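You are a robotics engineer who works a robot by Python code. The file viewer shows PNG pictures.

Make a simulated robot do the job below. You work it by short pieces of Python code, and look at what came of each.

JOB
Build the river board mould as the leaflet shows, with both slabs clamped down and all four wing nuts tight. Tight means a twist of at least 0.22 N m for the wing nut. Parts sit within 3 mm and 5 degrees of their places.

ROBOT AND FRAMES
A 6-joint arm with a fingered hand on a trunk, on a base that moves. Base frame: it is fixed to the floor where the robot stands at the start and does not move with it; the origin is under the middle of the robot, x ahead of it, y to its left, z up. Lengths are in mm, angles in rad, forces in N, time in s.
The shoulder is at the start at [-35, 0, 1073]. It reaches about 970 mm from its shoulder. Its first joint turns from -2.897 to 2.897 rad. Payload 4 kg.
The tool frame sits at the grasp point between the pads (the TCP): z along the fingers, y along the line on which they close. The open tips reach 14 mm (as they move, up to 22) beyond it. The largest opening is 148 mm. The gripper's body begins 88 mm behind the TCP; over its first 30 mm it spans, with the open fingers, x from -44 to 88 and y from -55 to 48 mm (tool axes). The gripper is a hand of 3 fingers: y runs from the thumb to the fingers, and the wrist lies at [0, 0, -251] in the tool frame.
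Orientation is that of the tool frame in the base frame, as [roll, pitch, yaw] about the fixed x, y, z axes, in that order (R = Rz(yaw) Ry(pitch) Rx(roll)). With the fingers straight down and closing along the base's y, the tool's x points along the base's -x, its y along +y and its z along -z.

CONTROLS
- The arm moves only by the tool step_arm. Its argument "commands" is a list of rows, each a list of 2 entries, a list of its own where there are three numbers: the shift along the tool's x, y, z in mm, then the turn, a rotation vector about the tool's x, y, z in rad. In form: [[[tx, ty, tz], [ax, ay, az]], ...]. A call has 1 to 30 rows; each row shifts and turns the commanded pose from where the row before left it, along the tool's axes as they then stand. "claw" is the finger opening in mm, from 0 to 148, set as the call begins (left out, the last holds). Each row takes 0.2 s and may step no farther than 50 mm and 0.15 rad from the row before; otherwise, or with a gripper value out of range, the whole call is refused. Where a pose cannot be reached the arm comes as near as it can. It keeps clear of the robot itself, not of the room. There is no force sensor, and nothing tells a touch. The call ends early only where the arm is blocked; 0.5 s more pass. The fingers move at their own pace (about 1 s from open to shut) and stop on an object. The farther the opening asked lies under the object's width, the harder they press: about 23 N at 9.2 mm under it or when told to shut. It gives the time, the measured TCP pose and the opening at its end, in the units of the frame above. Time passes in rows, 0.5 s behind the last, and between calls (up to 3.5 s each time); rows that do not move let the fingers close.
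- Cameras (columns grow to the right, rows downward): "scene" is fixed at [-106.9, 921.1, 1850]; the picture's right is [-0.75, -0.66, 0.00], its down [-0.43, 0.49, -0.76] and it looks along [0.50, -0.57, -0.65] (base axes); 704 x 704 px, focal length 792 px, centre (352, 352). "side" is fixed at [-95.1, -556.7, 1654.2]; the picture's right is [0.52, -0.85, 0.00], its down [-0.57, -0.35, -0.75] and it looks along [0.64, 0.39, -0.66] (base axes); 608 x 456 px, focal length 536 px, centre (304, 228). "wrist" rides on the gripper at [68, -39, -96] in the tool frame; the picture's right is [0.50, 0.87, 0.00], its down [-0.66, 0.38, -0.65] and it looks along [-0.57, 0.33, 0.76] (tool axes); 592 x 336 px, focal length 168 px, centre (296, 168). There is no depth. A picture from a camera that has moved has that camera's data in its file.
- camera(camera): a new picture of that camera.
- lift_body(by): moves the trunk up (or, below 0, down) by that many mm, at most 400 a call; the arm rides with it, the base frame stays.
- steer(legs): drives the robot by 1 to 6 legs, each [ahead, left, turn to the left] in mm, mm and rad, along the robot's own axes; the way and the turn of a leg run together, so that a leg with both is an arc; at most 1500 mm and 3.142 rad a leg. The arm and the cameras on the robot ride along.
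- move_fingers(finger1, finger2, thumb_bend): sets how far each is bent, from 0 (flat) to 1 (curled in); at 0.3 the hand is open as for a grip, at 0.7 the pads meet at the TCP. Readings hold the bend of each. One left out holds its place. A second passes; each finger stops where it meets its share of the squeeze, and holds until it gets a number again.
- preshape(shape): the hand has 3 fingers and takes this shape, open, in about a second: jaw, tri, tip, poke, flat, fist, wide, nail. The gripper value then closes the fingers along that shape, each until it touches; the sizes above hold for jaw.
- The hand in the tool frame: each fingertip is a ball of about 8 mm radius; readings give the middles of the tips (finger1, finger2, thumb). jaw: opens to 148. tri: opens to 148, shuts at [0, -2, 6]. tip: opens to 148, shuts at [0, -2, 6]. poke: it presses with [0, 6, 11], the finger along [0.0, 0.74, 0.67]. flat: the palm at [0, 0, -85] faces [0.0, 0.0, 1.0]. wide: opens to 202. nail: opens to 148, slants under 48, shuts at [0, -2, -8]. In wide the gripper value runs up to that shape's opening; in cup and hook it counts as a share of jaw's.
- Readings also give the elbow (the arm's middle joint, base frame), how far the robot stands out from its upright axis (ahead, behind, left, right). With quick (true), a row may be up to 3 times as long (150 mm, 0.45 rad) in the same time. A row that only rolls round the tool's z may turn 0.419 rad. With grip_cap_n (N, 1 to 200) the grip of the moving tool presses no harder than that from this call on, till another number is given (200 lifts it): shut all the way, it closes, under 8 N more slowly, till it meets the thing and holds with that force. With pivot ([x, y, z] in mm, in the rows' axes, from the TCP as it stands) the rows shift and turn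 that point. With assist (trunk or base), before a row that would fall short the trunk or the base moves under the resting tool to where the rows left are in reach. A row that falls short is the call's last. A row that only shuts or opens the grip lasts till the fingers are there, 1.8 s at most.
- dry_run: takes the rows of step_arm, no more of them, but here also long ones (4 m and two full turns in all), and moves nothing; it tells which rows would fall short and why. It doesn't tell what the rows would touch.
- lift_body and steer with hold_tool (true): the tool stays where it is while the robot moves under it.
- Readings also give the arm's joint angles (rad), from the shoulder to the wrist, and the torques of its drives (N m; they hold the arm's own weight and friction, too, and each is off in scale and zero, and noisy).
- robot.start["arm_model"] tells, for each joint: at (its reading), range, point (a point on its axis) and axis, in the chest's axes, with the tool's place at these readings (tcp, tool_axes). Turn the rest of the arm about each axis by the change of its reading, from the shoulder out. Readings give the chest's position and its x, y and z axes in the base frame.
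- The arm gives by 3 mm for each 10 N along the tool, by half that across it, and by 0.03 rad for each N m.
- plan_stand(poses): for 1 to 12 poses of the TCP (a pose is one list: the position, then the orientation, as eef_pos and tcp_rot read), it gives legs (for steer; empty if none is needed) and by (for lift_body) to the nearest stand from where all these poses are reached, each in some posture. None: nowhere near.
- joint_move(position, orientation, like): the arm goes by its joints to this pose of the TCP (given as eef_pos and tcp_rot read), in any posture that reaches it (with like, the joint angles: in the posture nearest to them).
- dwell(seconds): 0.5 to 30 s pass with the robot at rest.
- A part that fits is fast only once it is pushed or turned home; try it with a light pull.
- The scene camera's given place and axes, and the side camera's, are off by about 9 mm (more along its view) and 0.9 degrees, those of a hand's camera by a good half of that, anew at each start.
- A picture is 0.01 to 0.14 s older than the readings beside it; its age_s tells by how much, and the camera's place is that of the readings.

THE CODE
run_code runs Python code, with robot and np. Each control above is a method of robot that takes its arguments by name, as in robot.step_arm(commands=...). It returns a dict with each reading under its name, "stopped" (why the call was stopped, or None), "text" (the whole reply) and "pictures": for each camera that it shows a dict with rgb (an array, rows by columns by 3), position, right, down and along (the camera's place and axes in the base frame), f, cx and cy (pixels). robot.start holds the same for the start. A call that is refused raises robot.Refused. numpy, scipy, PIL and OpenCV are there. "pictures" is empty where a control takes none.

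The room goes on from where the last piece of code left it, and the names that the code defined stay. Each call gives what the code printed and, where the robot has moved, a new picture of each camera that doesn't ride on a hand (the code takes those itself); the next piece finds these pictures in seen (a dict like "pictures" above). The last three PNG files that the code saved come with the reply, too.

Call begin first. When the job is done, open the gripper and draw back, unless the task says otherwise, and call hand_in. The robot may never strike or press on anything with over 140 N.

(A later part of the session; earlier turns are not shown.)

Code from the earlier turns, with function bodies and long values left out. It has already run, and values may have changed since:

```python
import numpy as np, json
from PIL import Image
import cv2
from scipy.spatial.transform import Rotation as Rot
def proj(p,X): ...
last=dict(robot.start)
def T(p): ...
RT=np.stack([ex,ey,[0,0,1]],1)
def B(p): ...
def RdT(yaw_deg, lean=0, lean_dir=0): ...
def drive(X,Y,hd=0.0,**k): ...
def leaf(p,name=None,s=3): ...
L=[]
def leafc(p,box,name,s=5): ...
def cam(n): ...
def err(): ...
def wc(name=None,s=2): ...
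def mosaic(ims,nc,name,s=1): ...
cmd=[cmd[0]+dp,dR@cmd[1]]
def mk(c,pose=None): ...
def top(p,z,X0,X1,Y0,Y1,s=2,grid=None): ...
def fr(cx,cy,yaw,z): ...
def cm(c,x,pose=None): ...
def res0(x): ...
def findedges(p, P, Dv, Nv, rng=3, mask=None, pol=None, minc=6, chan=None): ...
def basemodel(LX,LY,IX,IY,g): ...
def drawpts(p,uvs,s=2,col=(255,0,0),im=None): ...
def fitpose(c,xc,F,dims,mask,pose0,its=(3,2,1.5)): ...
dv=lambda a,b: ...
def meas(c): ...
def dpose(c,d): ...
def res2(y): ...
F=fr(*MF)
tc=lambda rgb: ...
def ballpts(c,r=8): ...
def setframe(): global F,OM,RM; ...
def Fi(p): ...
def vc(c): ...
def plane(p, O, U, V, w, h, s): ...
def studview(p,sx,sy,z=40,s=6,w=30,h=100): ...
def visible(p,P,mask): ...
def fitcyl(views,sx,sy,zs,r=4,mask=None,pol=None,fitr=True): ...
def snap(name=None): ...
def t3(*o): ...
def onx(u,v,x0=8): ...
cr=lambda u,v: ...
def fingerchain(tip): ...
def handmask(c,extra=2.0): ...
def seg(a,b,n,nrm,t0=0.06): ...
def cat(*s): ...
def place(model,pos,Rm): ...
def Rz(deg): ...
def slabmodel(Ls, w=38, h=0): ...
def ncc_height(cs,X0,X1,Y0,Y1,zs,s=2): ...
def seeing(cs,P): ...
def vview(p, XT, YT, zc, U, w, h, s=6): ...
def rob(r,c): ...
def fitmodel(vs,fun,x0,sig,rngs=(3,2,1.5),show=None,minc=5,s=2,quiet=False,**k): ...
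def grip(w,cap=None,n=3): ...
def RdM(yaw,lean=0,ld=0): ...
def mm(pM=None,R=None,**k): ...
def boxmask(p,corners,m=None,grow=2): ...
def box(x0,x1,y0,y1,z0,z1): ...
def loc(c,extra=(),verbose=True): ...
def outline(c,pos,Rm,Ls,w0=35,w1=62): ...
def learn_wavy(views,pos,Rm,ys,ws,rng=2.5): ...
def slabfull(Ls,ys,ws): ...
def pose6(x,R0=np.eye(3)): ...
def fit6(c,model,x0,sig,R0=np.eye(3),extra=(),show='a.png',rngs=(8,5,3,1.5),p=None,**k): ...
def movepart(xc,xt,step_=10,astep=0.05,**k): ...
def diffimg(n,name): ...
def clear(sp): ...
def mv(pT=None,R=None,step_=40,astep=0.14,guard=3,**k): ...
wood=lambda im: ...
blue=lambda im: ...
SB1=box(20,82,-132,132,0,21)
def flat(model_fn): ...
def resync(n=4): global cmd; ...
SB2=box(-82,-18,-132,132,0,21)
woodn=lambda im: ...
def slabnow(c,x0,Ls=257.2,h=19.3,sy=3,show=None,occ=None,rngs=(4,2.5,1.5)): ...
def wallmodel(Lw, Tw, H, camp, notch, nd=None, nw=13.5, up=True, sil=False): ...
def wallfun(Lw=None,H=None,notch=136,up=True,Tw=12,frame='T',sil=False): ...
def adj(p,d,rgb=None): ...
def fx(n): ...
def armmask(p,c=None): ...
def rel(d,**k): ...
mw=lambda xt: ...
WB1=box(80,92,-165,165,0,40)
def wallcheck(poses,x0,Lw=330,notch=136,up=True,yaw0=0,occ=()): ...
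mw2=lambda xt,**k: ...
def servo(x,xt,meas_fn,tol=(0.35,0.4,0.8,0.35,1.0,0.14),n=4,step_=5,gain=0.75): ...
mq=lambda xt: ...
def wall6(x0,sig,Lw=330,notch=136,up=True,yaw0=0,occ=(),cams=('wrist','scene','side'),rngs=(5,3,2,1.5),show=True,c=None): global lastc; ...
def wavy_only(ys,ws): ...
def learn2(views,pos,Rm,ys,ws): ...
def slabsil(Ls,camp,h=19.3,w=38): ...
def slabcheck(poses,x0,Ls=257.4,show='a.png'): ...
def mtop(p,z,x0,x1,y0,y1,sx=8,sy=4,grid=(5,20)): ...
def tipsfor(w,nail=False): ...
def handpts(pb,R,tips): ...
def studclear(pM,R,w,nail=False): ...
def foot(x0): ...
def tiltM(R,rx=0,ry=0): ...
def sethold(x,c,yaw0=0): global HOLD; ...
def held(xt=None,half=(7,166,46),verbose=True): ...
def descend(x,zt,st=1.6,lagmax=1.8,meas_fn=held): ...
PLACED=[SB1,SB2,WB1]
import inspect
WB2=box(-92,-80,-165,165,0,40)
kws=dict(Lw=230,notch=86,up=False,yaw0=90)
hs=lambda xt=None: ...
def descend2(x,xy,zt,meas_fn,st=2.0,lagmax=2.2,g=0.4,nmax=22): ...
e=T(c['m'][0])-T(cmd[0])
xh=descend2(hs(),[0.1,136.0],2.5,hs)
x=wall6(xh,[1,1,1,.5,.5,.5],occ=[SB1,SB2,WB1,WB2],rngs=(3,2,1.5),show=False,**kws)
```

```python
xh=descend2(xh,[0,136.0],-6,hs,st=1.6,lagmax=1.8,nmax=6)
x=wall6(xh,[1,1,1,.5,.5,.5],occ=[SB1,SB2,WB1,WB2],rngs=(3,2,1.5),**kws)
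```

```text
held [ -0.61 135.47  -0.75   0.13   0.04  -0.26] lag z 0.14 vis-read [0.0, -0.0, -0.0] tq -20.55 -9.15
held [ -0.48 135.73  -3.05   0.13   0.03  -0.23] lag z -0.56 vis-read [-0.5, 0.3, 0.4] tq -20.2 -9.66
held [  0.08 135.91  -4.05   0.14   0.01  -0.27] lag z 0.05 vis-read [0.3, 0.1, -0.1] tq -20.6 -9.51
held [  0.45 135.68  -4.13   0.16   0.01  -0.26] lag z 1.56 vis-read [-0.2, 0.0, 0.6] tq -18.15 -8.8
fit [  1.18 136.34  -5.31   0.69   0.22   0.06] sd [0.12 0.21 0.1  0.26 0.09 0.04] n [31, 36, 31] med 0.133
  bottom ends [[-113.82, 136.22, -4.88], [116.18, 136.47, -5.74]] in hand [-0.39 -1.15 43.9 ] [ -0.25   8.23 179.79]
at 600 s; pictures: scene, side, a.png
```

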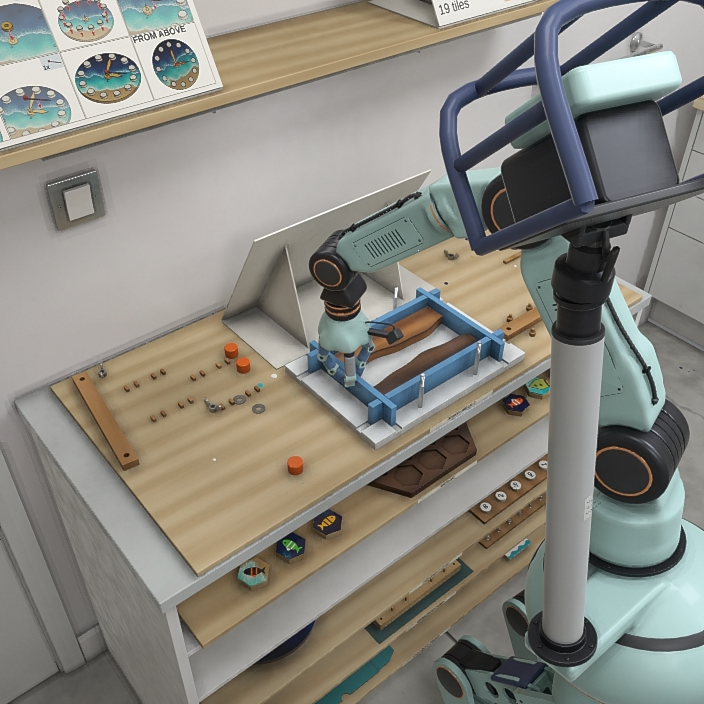

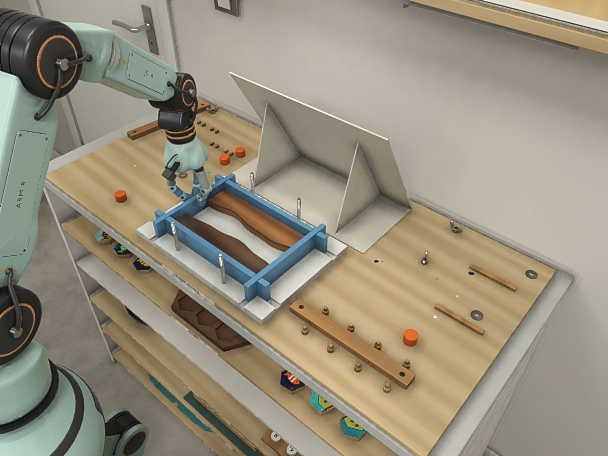

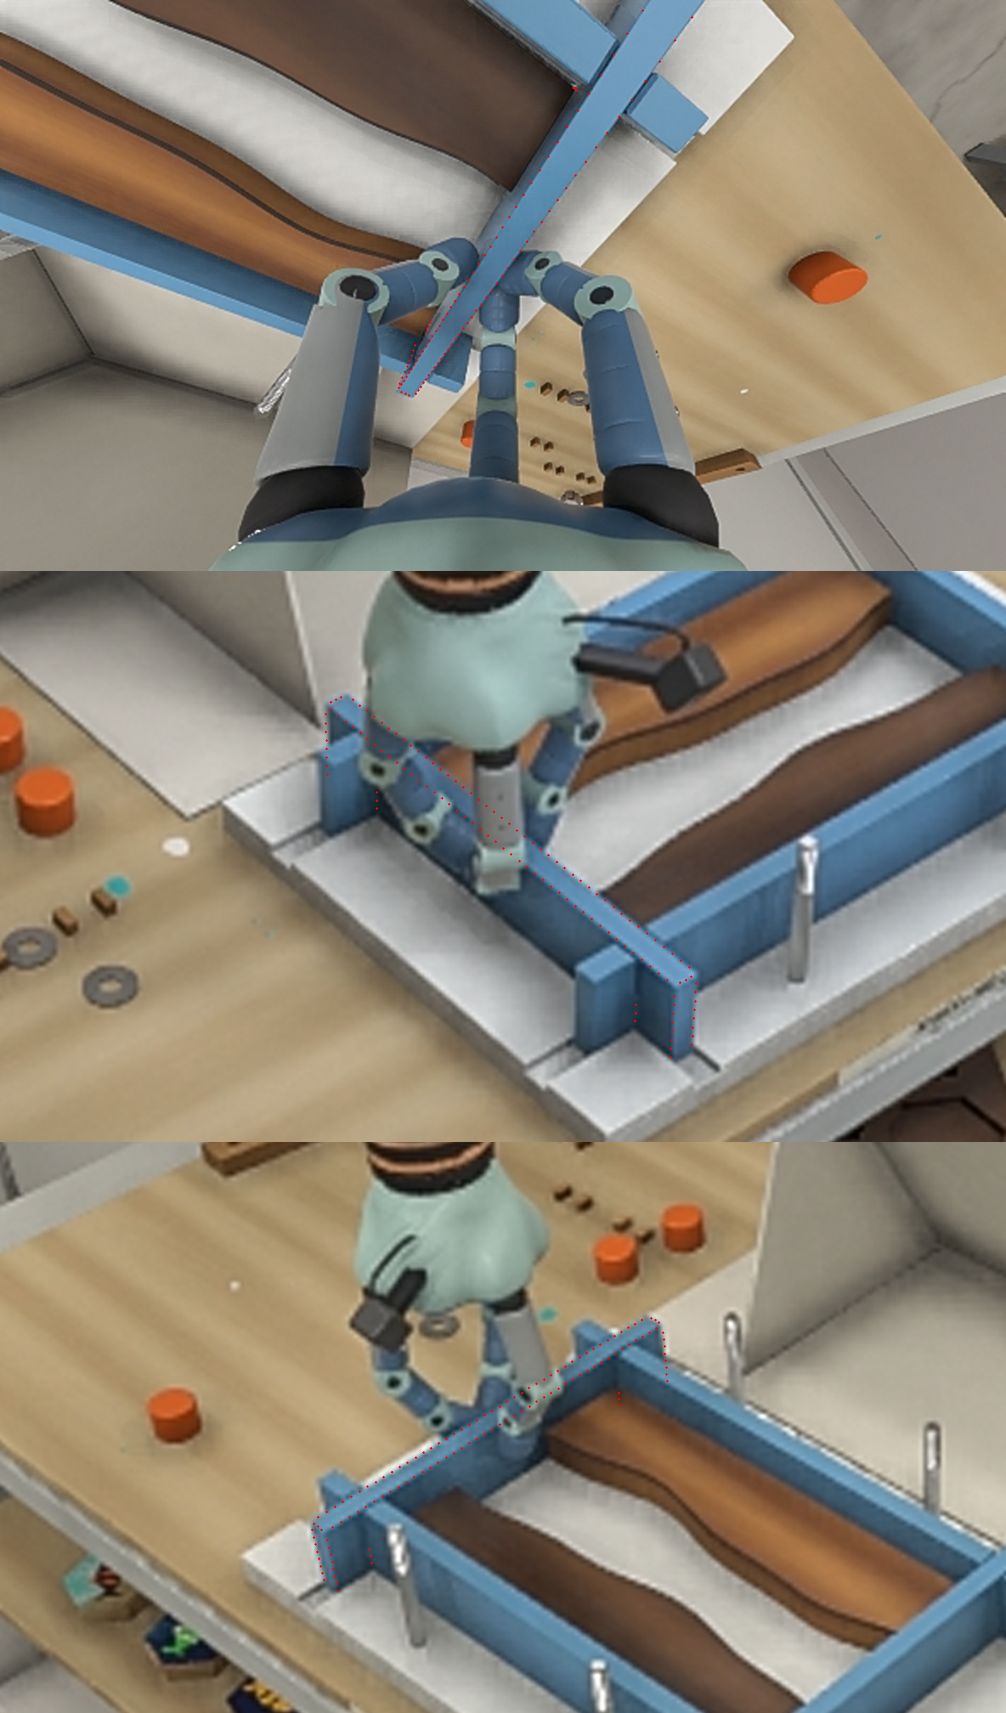

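```python
rel([0,0,1.2]); grip(24); grip(46); rel([0,0,50])
WB4=box(-115,115,130,142,0,40);PLACED.append(WB4)
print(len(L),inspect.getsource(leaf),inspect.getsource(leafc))
for i,p in enumerate(L): print(i,T(p['position']))
mosaic([p['rgb'] for p in L],2,'a.png',1.2)
```

```text
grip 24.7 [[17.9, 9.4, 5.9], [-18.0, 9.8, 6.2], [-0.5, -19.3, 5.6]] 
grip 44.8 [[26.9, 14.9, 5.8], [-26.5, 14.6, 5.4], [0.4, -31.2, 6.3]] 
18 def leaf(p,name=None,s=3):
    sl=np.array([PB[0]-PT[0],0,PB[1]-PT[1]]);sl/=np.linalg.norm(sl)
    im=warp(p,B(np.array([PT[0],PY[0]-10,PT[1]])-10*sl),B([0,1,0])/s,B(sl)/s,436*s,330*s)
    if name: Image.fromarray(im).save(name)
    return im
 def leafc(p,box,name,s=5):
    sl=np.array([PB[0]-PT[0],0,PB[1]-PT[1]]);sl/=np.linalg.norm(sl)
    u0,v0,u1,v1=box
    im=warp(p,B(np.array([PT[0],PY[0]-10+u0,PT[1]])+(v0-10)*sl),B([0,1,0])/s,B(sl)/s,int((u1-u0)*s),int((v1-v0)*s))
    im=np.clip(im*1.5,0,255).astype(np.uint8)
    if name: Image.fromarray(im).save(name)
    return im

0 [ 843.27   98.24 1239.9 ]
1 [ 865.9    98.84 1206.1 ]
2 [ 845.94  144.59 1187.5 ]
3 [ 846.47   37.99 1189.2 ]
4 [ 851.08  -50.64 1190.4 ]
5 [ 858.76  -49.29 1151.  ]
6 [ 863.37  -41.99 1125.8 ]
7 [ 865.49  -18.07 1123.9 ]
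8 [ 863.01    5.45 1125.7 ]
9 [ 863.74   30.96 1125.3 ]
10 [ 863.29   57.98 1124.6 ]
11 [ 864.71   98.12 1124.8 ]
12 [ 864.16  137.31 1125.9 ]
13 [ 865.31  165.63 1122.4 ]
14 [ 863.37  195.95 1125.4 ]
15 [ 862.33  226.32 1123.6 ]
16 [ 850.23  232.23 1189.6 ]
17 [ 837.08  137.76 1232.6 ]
at 603 s; pictures: scene, side
```

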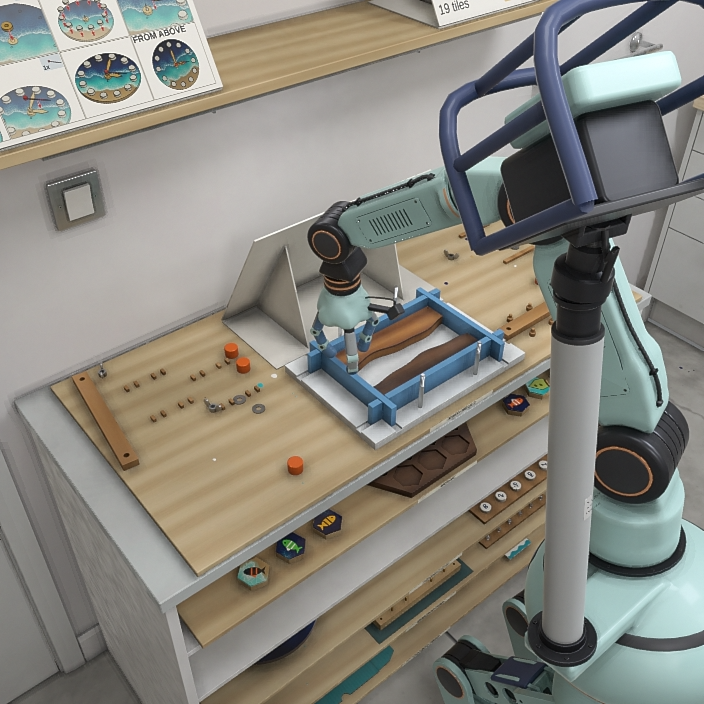

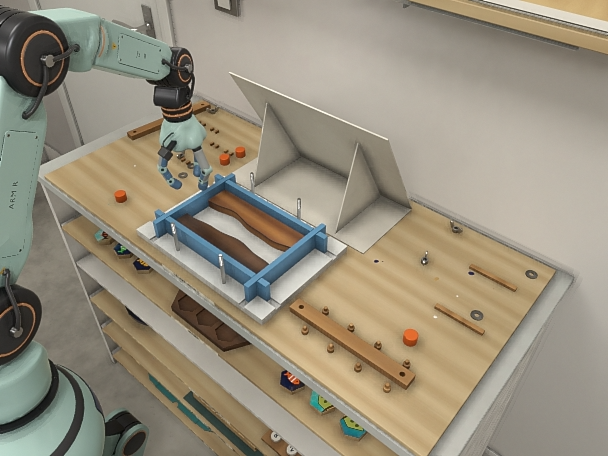

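```python
leaf(L[1],'a.png',3)
mosaic([leaf(L[i],None,1.6) if False else leafc(L[i],(0,0,436,330),None,1.5) for i in (5,7,9,11,13,15)],2,'b.png')
```

```text
at 603 s; pictures: a.png, b.png
```

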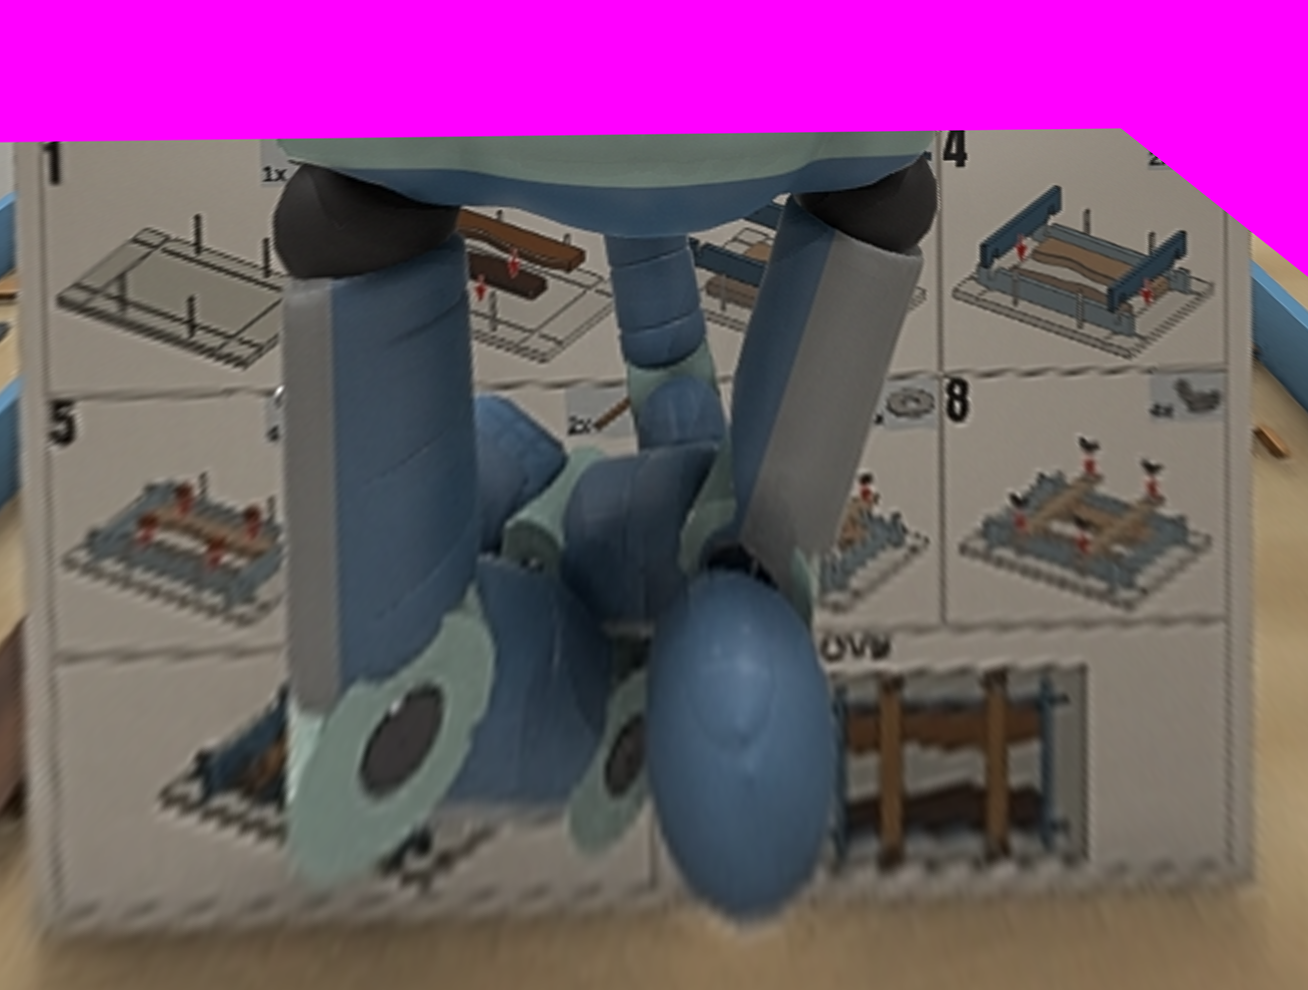

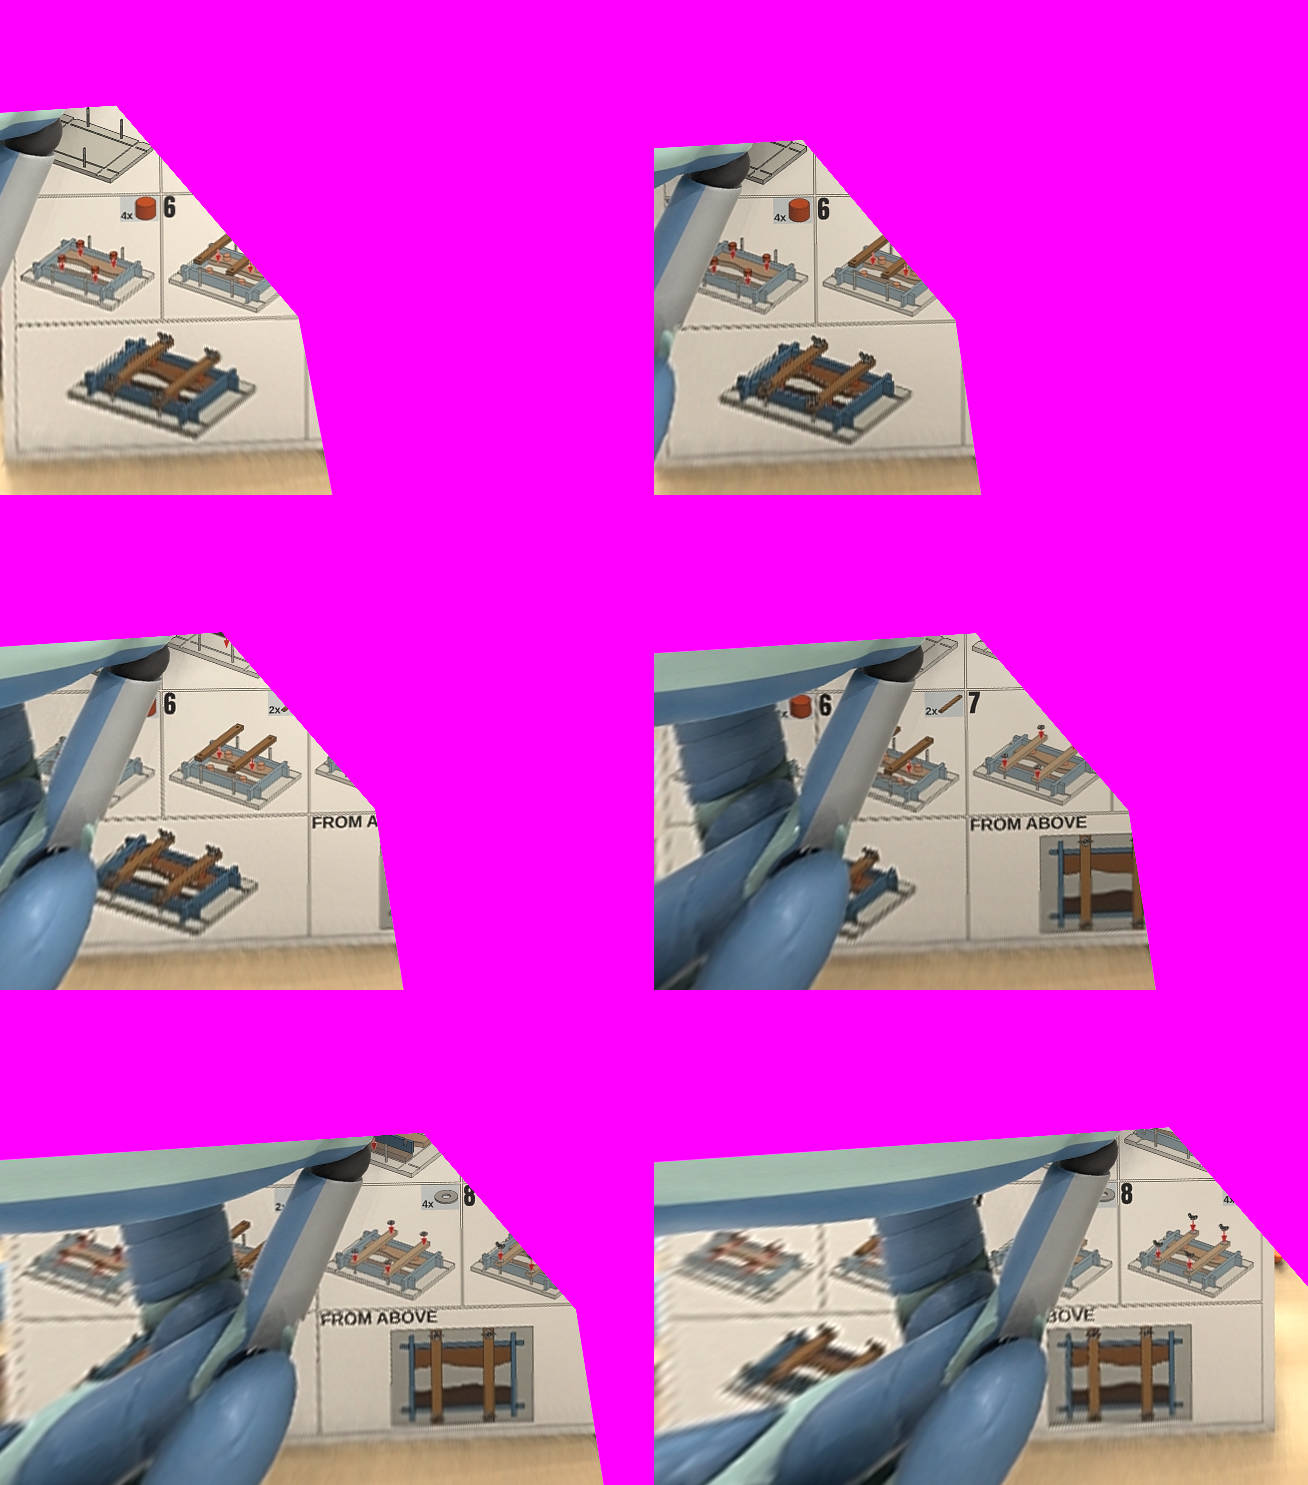

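```python
mosaic([leafc(L[i],(10,150,110,215),None,12) for i in (5,6)],1,'a.png')
mosaic([leafc(L[i],(108,145,208,215),None,12) for i in (8,9)],1,'b.png')
```

```text
at 603 s; pictures: a.png, b.png
```

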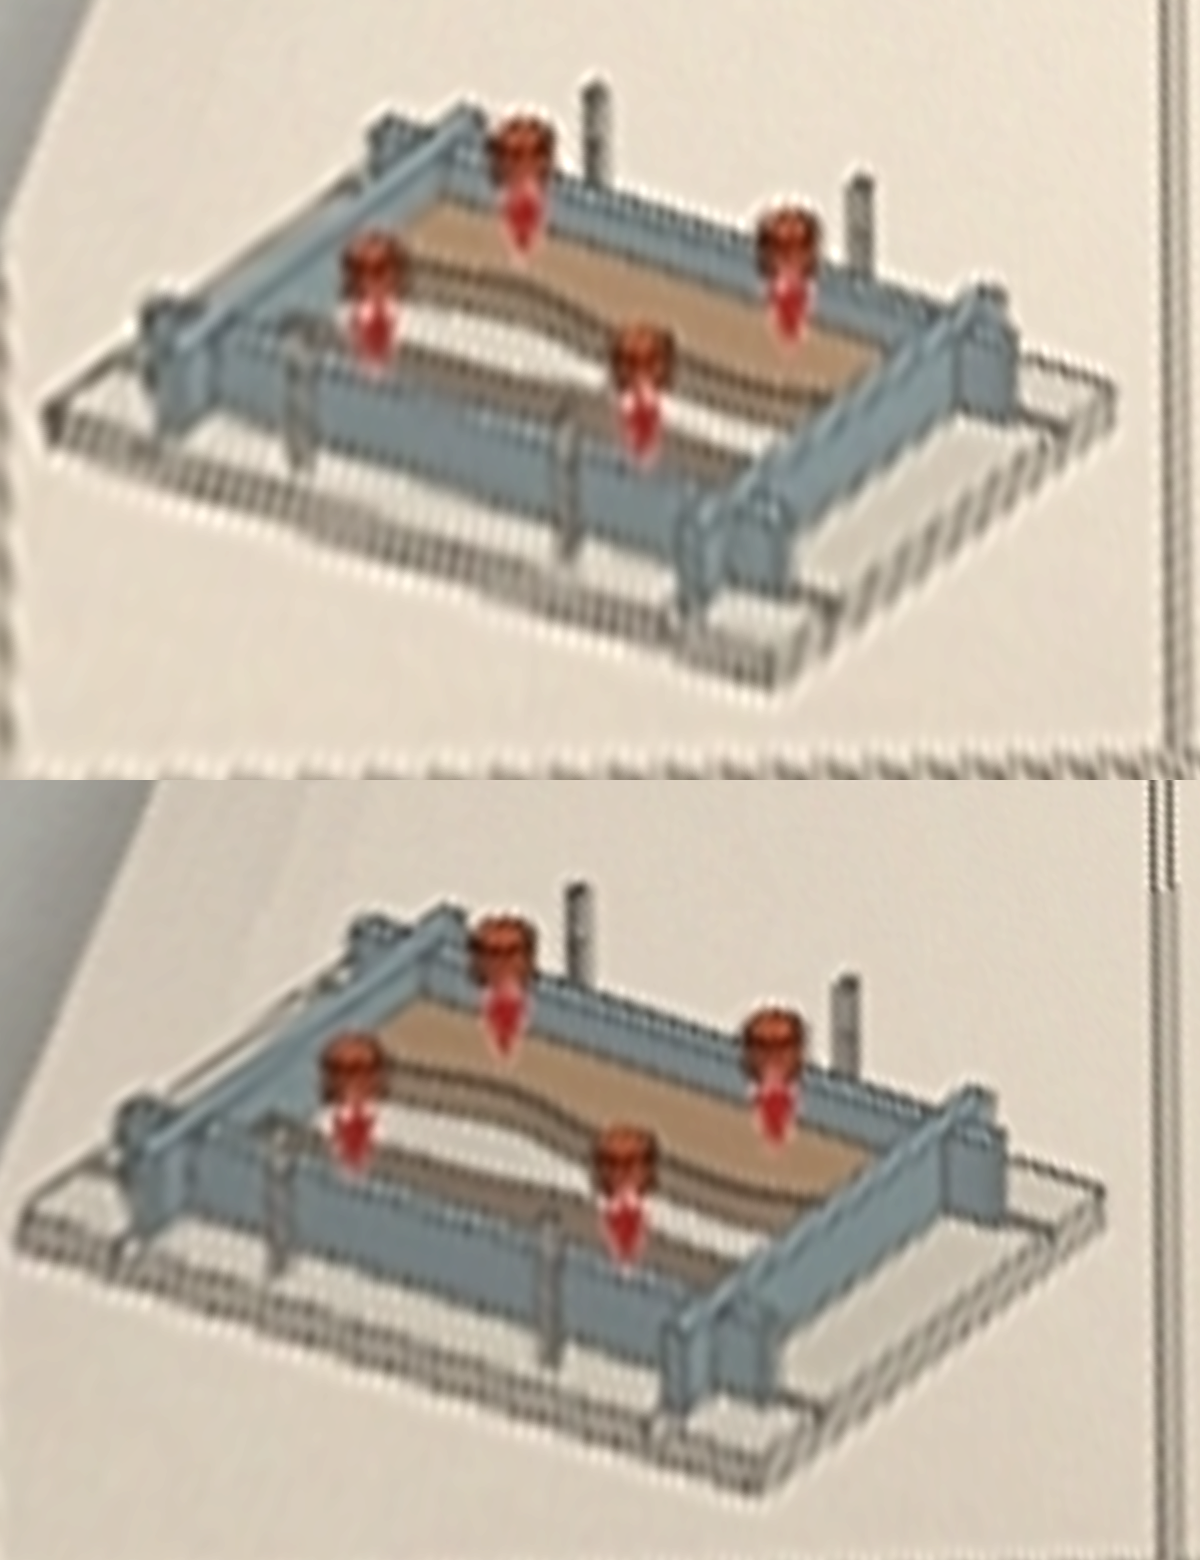

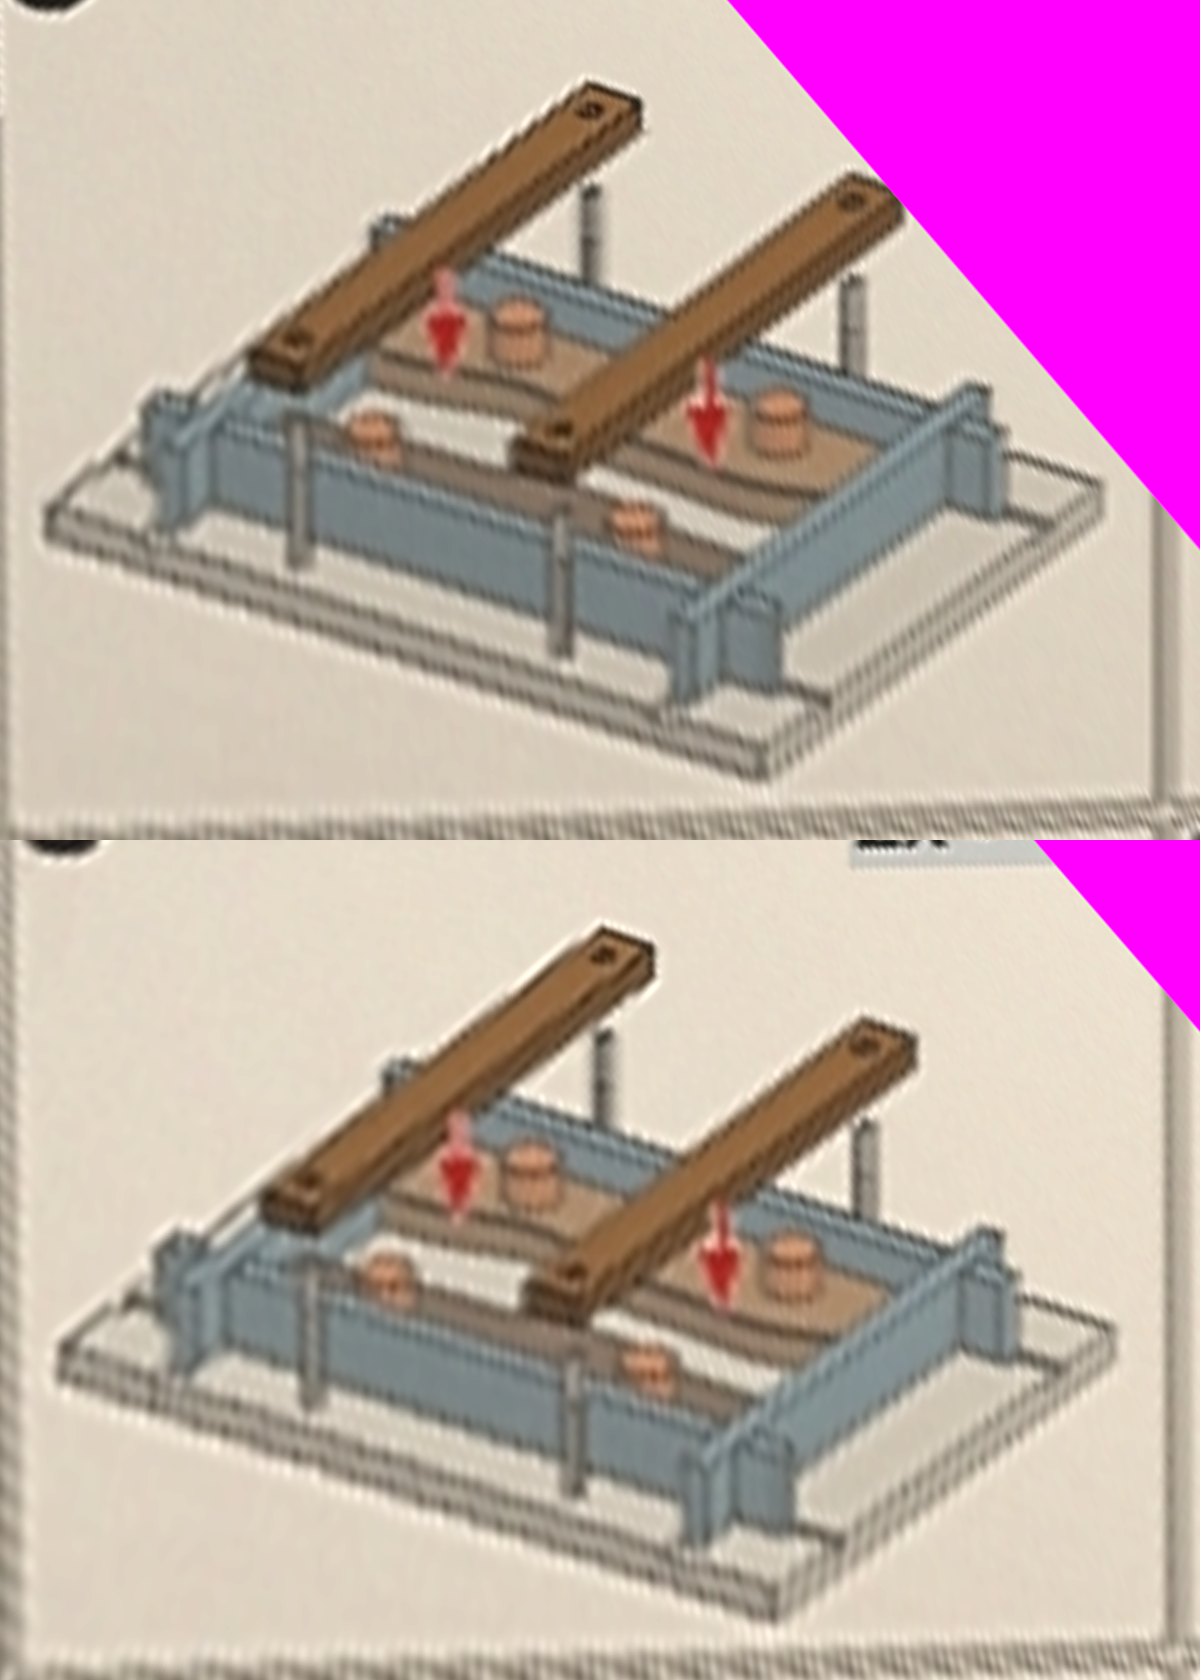

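```python
orange=lambda im: im[...,0]-im[...,1]
def cylmodel(pos,Rm,r,h,campos,n=36,bottom=True,sil=False):
    # pos = bottom centre (base frame)
    cl=(campos-pos)@Rm;a=np.arange(n)*2*np.pi/n;e=np.stack([np.cos(a),np.sin(a),0*a],1);t=np.stack([-np.sin(a),np.cos(a),0*a],1)
    front=(e[:,:2]@cl[:2])>r+3
    S=[];k=~front if sil else np.ones(n,bool)
    S.append(((e*r+[0,0,h])[k],t[k],e[k]))
    if bottom and front.any(): S.append(((e*r)[front],t[front],(e*.1+[0,0,-1])[front]))
    d=np.hypot(*cl[:2])
    if d>r+15:
        a0=np.arctan2(cl[1],cl[0]);da=np.arccos(r/d)
        for s in(-1,1):
            ee=np.array([np.cos(a0+s*da),np.sin(a0+s*da),0]);S.append(seg(ee*r,ee*r+[0,0,h],5,ee,0.15))
    return cat(*S)
def fitpad(vs,x0,sig,frame='T',rngs=(5,3,1.5),show='a.png',zoom=True,sil=True,chan=orange,pol=-1,**k):
    # x = X,Y,zbottom,r,h
    def pr(x): return (B(x[:3]),RT) if frame=='T' else (F(x[:3]),RM)
    x0=np.array(x0,float)
    def unit(p):
        pos,Rm=pr(x0);P,D_,N=cylmodel(pos,Rm,x0[3],x0[4],p['position'],sil=sil);return P/[x0[3],x0[3],x0[4]],D_,N
    mods={id(p):unit(p) for p,m in vs}
    def fun(x,p):
        P,D_,N=mods[id(p)];return place((P*[x[3],x[3],x[4]],D_,N),*pr(x))
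    x=fitmodel(vs,fun,x0,sig,rngs,chan=chan,pol=pol,minc=3,**k)
    if show: zoomshow([(p,fun(x,p)[0]) for p,m in vs],show)
    return x
def zoomshow(pp,name,half=45,s=5,nc=None):
    ims=[]
    for p,P in pp:
        uv=proj(p,P);c0=uv.mean(0).astype(int);hf=half if p['f']<300 else half//2;ss=s*half//hf
        im=np.pad(p['rgb'],((300,300),(300,300),(0,0)));c0=np.clip(c0,-200,800)
        im=im[c0[1]+300-hf:c0[1]+300+hf,c0[0]+300-hf:c0[0]+300+hf];im=cv2.resize(im,(2*half*s,2*half*s),interpolation=cv2.INTER_CUBIC);ss=half*s/hf
        for q in (uv-c0+hf)*ss: cv2.circle(im,(int(q[0]),int(q[1])),1,(0,255,255),-1)
        ims.append(im)
    mosaic(ims,nc or min(len(ims),3),name)
mm([0,150,130],RdM(0),quiet=True,claw=90)
PV=[]
for pos,yaw in (([463.6,405,930],0),([463.6,405,930],-120),([463.6,405,930],-210)):
    mv(pos,RdT(yaw),quiet=True);c=snap();PV.append(c)
vs=[(vc(c),handmask(c)) for c in PV]
xp=fitpad(vs,[463.6,405,860,12.5,21],[5,5,2,2,4])
```

```text
fit [465.56 405.48 862.27  12.64  17.83] sd [0.05 0.04 0.21 0.05 0.3 ] n [46, 46, 46] med 0.243
at 612 s; pictures: scene, side, a.png
```

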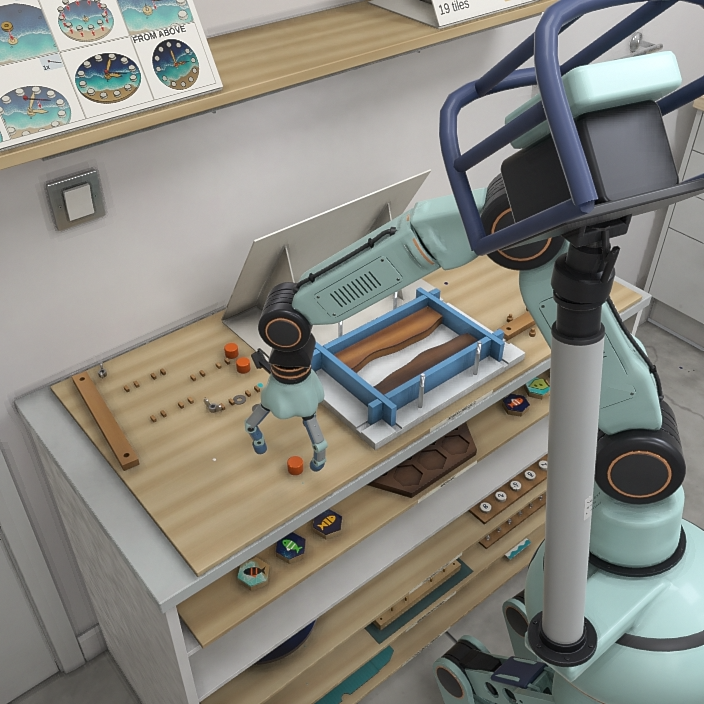

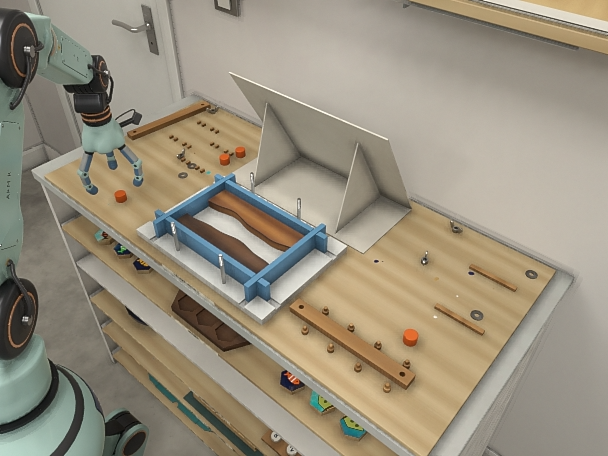

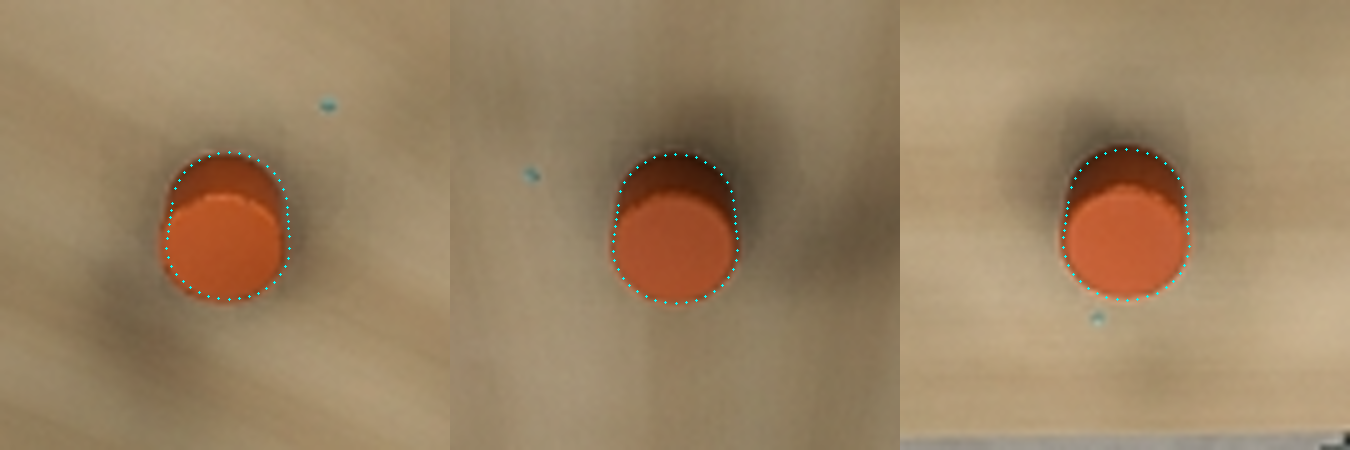

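```python
orangen=lambda im: 300*(im[...,0]-im[...,1])/(im.sum(2)+30)
for v in vs:
    fitpad([v],[465.5,405.4,860.3,12.8,21],[5,5,.05,2,4],chan=orangen,show=None,rngs=(3,2,1.5))
for v in vs:
    fitpad([v],[465.5,405.4,860.3,12.8,21],[5,5,.05,2,4],chan=None,pol=None,sil=False,rngs=(2.5,1.5))
```

```text
fit [467.7  405.28 860.3   13.03  17.98] sd [0.12 0.08 0.05 0.08 0.35] n [46] med 0.089
fit [465.34 404.4  860.3   12.93  17.62] sd [0.05 0.14 0.05 0.08 0.36] n [46] med 0.061
fit [465.08 405.86 860.3   12.83  18.02] sd [0.13 0.05 0.05 0.07 0.35] n [46] med 0.052
fit [467.52 405.24 860.3   13.1   18.43] sd [0.1  0.07 0.05 0.05 0.21] n [61] med 0.076
fit [465.24 405.02 860.3   12.7   19.44] sd [0.05 0.12 0.05 0.06 0.24] n [61] med 0.145
fit [465.39 405.87 860.3   12.89  18.75] sd [0.11 0.04 0.05 0.05 0.25] n [62] med 0.079
at 612 s; pictures: a.png
```

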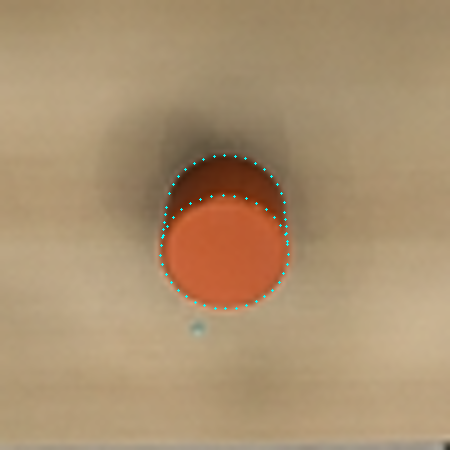

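```python
def padT(c,x0,show=None,sz=.3):
    return fitpad([(vc(c),handmask(c))],[x0[0],x0[1],860.8,13,18],[4,4,sz,.2,.3],chan=orangen,show=show,rngs=(4,2.5,1.5))
def centre(pT,meas,z,n=3,tol=0.6):
    # bring the measured TCP over a thing that is measured in the same picture
    for i in range(n):
        c=snap();x=meas(c,pT);pT=x[:2];e=np.r_[pT,z]-T(c['m'][0]);print('  offset',e)
        if np.abs(e[:2]).max()<tol: break
        mv(T(cmd[0])+e*[.85,.85,.6],quiet=True,step_=10)
    return c,x,e
mv([465.5,405.4,930],RdT(-30),quiet=True,claw=44);mv([465.5,405.4,903],quiet=True)
c,x,e=centre([465.5,405.4],padT,903)
mv(T(cmd[0])+[0,0,e[2]-24],step_=8);grip(30,cap=10);grip(17,n=5)
mv(T(cmd[0])+[0,0,25],step_=8,quiet=True);c=snap('a.png');print(last['fingertips'])
```

```text
Traceback (most recent call last):
  File "code125", line 10, in <module>
    mv([465.5,405.4,930],RdT(-30),quiet=True,claw=44);mv([465.5,405.4,903],quiet=True)
    ~~^^^^^^^^^^^^^^^^^^^^^^^^^^^^^^^^^^^^^^^^^^^^^^^
  File "code47", line 19, in mv
    if e>2 or min(v[0] for v in cl.values())<guard: raise RuntimeError(f'guard t={t} ikerr={e:.1f} {cl} q={q}')
                                                    ^^^^^^^^^^^^^^^^^^^^^^^^^^^^^^^^^^^^^^^^^^^^^^^^^^^^^^^^^^^
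RuntimeError: guard t=0.1 ikerr=29.4 {'card': (187, 'cam'), 'wall': (346, 'cam'), 'shelf': (231, 'hand-251')} q=[-0.62  0.32  0.    1.78 -0.04  0.9   3.  ]
at 612 s; pictures: none, as the robot has not moved
```

```python
def mvr(pT,R,**k):
    # like mv, but picks the way round that keeps joint 7 in range
    p0=T(cmd[0]);p1=p0 if pT is None else np.array(pT,float);R0=cmd[1]
    M=R0.T@R;ang=np.arctan2(M[1,0]-M[0,1],M[0,0]+M[1,1]);q7=last['joint angles'][6]
    sh=T(last['chest position']);daz=np.arctan2(p1[1]-sh[1],p1[0]-sh[0])-np.arctan2(p0[1]-sh[1],p0[0]-sh[0])
    if q7+ang+daz>2.93: ang-=2*np.pi
    elif q7+ang+daz<-2.93: ang+=2*np.pi
    if abs(ang)>2.0:
        n=int(abs(ang)//2.0)+1;rest=Rot.from_matrix(Rz(np.degrees(ang)).T@M).as_rotvec()
        for i in range(1,n): mv(p0+(p1-p0)*i/n,R0@Rz(np.degrees(ang)*i/n)@Rot.from_rotvec(rest*i/n).as_matrix(),**{**k,'quiet':True})
    return mv(p1,R,**k)
def mmr(pM,R,**k): return mvr(None if pM is None else T(F(pM)),R,**k)
mvr([465.5,405.4,930],RdT(-30),claw=44);mv([465.5,405.4,903],quiet=True)
c,x,e=centre([465.5,405.4],padT,903)
mv(T(cmd[0])+[0,0,e[2]-24],step_=8);grip(30,cap=10);grip(17,n=5)
mv(T(cmd[0])+[0,0,25],step_=8,quiet=True);c=snap('a.png');print(last['fingertips'])
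```

```text
mv [465.5 405.4 930. ] err [-0.98 -0.   -0.9 ] [-2.38 -0.94  1.78] w 43.4 q [-0.69, 0.33, 0.0, 1.77, -0.15, 0.91, -0.27] 
fit [466.57 404.61 860.81  12.91  18.21] sd [0.21 0.05 0.3  0.06 0.2 ] n [46] med 0.084
  offset [ 3.47 -0.55 -0.27]
fit [465.85 405.18 860.78  12.85  18.11] sd [0.21 0.05 0.3  0.07 0.2 ] n [46] med 0.056
  offset [-0.25  0.59  0.34]
mv [468.4 404.9 879.2] err [-0.3   0.59  0.32] [-4.11  0.06 -0.22] w 43.4 q [-0.67, 0.41, 0.0, 1.8, -0.16, 0.8, -0.27] 
grip 29.8 [[20.9, 12.1, 5.6], [-20.6, 11.9, 6.1], [-0.2, -22.3, 5.9]] 
grip 23.1 [[16.4, 8.5, 5.3], [-15.3, 8.5, 5.0], [1.1, -18.6, 5.1]] 
[[16.4, 8.5, 5.3], [-15.3, 8.5, 5.0], [1.1, -18.6, 5.1]]
at 625 s; pictures: scene, side, a.png
```

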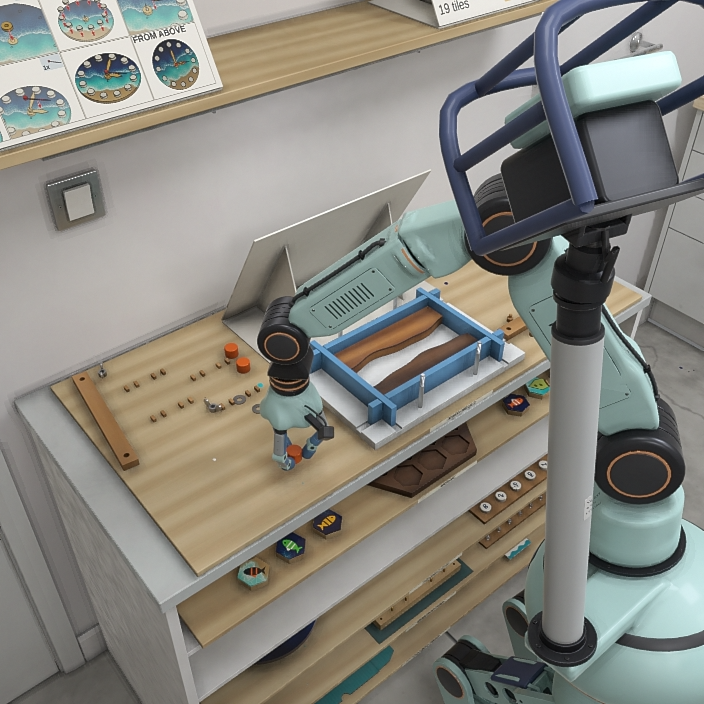

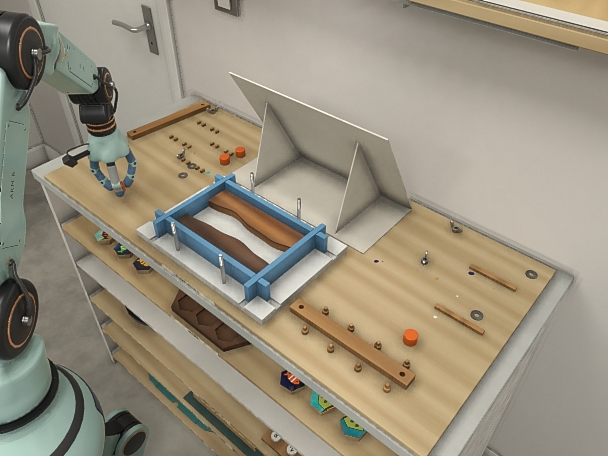

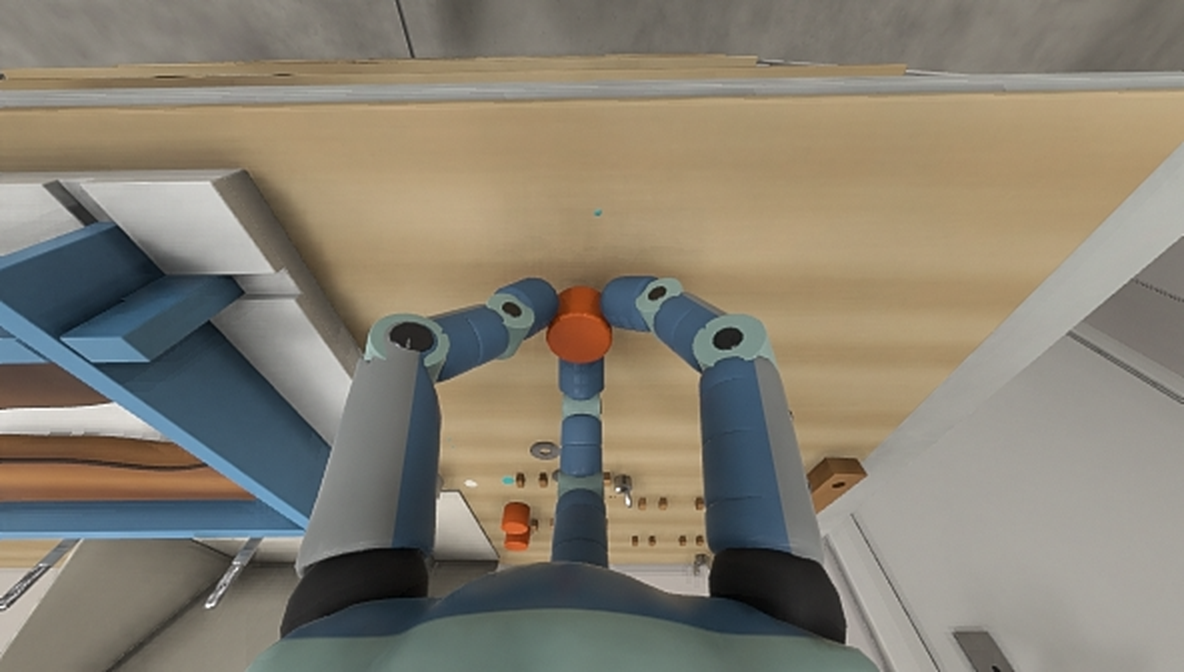

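```python
def padM(c,x0,show=None,sz=.3,mask=True,extra=None):
    p=vc(c);m=handmask(c,0.5) if mask else None
    if extra is not None:
        for b_ in extra: m=boxmask(p,F(b_),m,grow=1)
    return fitpad([(p,m)],[x0[0],x0[1],x0[2]+0.9,13,18.1],[3,3,sz,.15,.3],frame='M',chan=orangen,show=show,rngs=(3,2,1.5))
def tcpM(c=None,verbose=False,extra=()):
    c=c or snap();tp=Fi(c['m'][0]);loc(c,PLACED+list(extra)+[box(tp[0]-16,tp[0]+16,tp[1]-16,tp[1]+16,tp[2]-20,tp[2]+4)],verbose=verbose);return Fi(c['v'][0]),c
def servoM(target,tol=(0.5,0.5,0.8),n=4,g=0.8,extra=()):
    for i in range(n+1):
        p,c=tcpM(extra=extra);e=np.array(target)-p
        print('  tcp',p,'vis-read',np.round((c['v'][0]-c['m'][0])@RM,1).tolist(),'tq',last['joint torques'][1],last['joint torques'][3])
        if np.all(np.abs(e)<tol) or i==n: break
        rel(e*np.where(np.abs(e)>1.5,1,g)*(np.abs(e)>np.array(tol)*.6),step_=6)
    return p,c
mv([470,390,1000],quiet=True);mm([-56,70,120],RdM(-30),quiet=True);mm([-56,70,70],quiet=True,step_=20)
p,c=servoM([-56,70,66])
x=padM(c,p-[0,0,18.7],show='b.png');print('offset',x[:2]-p[:2]);Image.fromarray(c['rgb']).resize((1184,672)).save('a.png')
```

```text
tcp [-56.38  70.36  69.63] vis-read [0.5, 0.5, -0.5] tq -15.58 -8.74
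  tcp [-56.18  70.17  65.61] vis-read [0.5, 0.7, -0.1] tq -16.34 -8.63
fit [-55.29  70.    47.96  13.14  18.6 ] sd [0.24 0.09 0.29 0.09 0.25] n [15] med 0.168
offset [ 0.9  -0.17]
at 629 s; pictures: scene, side, b.png, a.png
```

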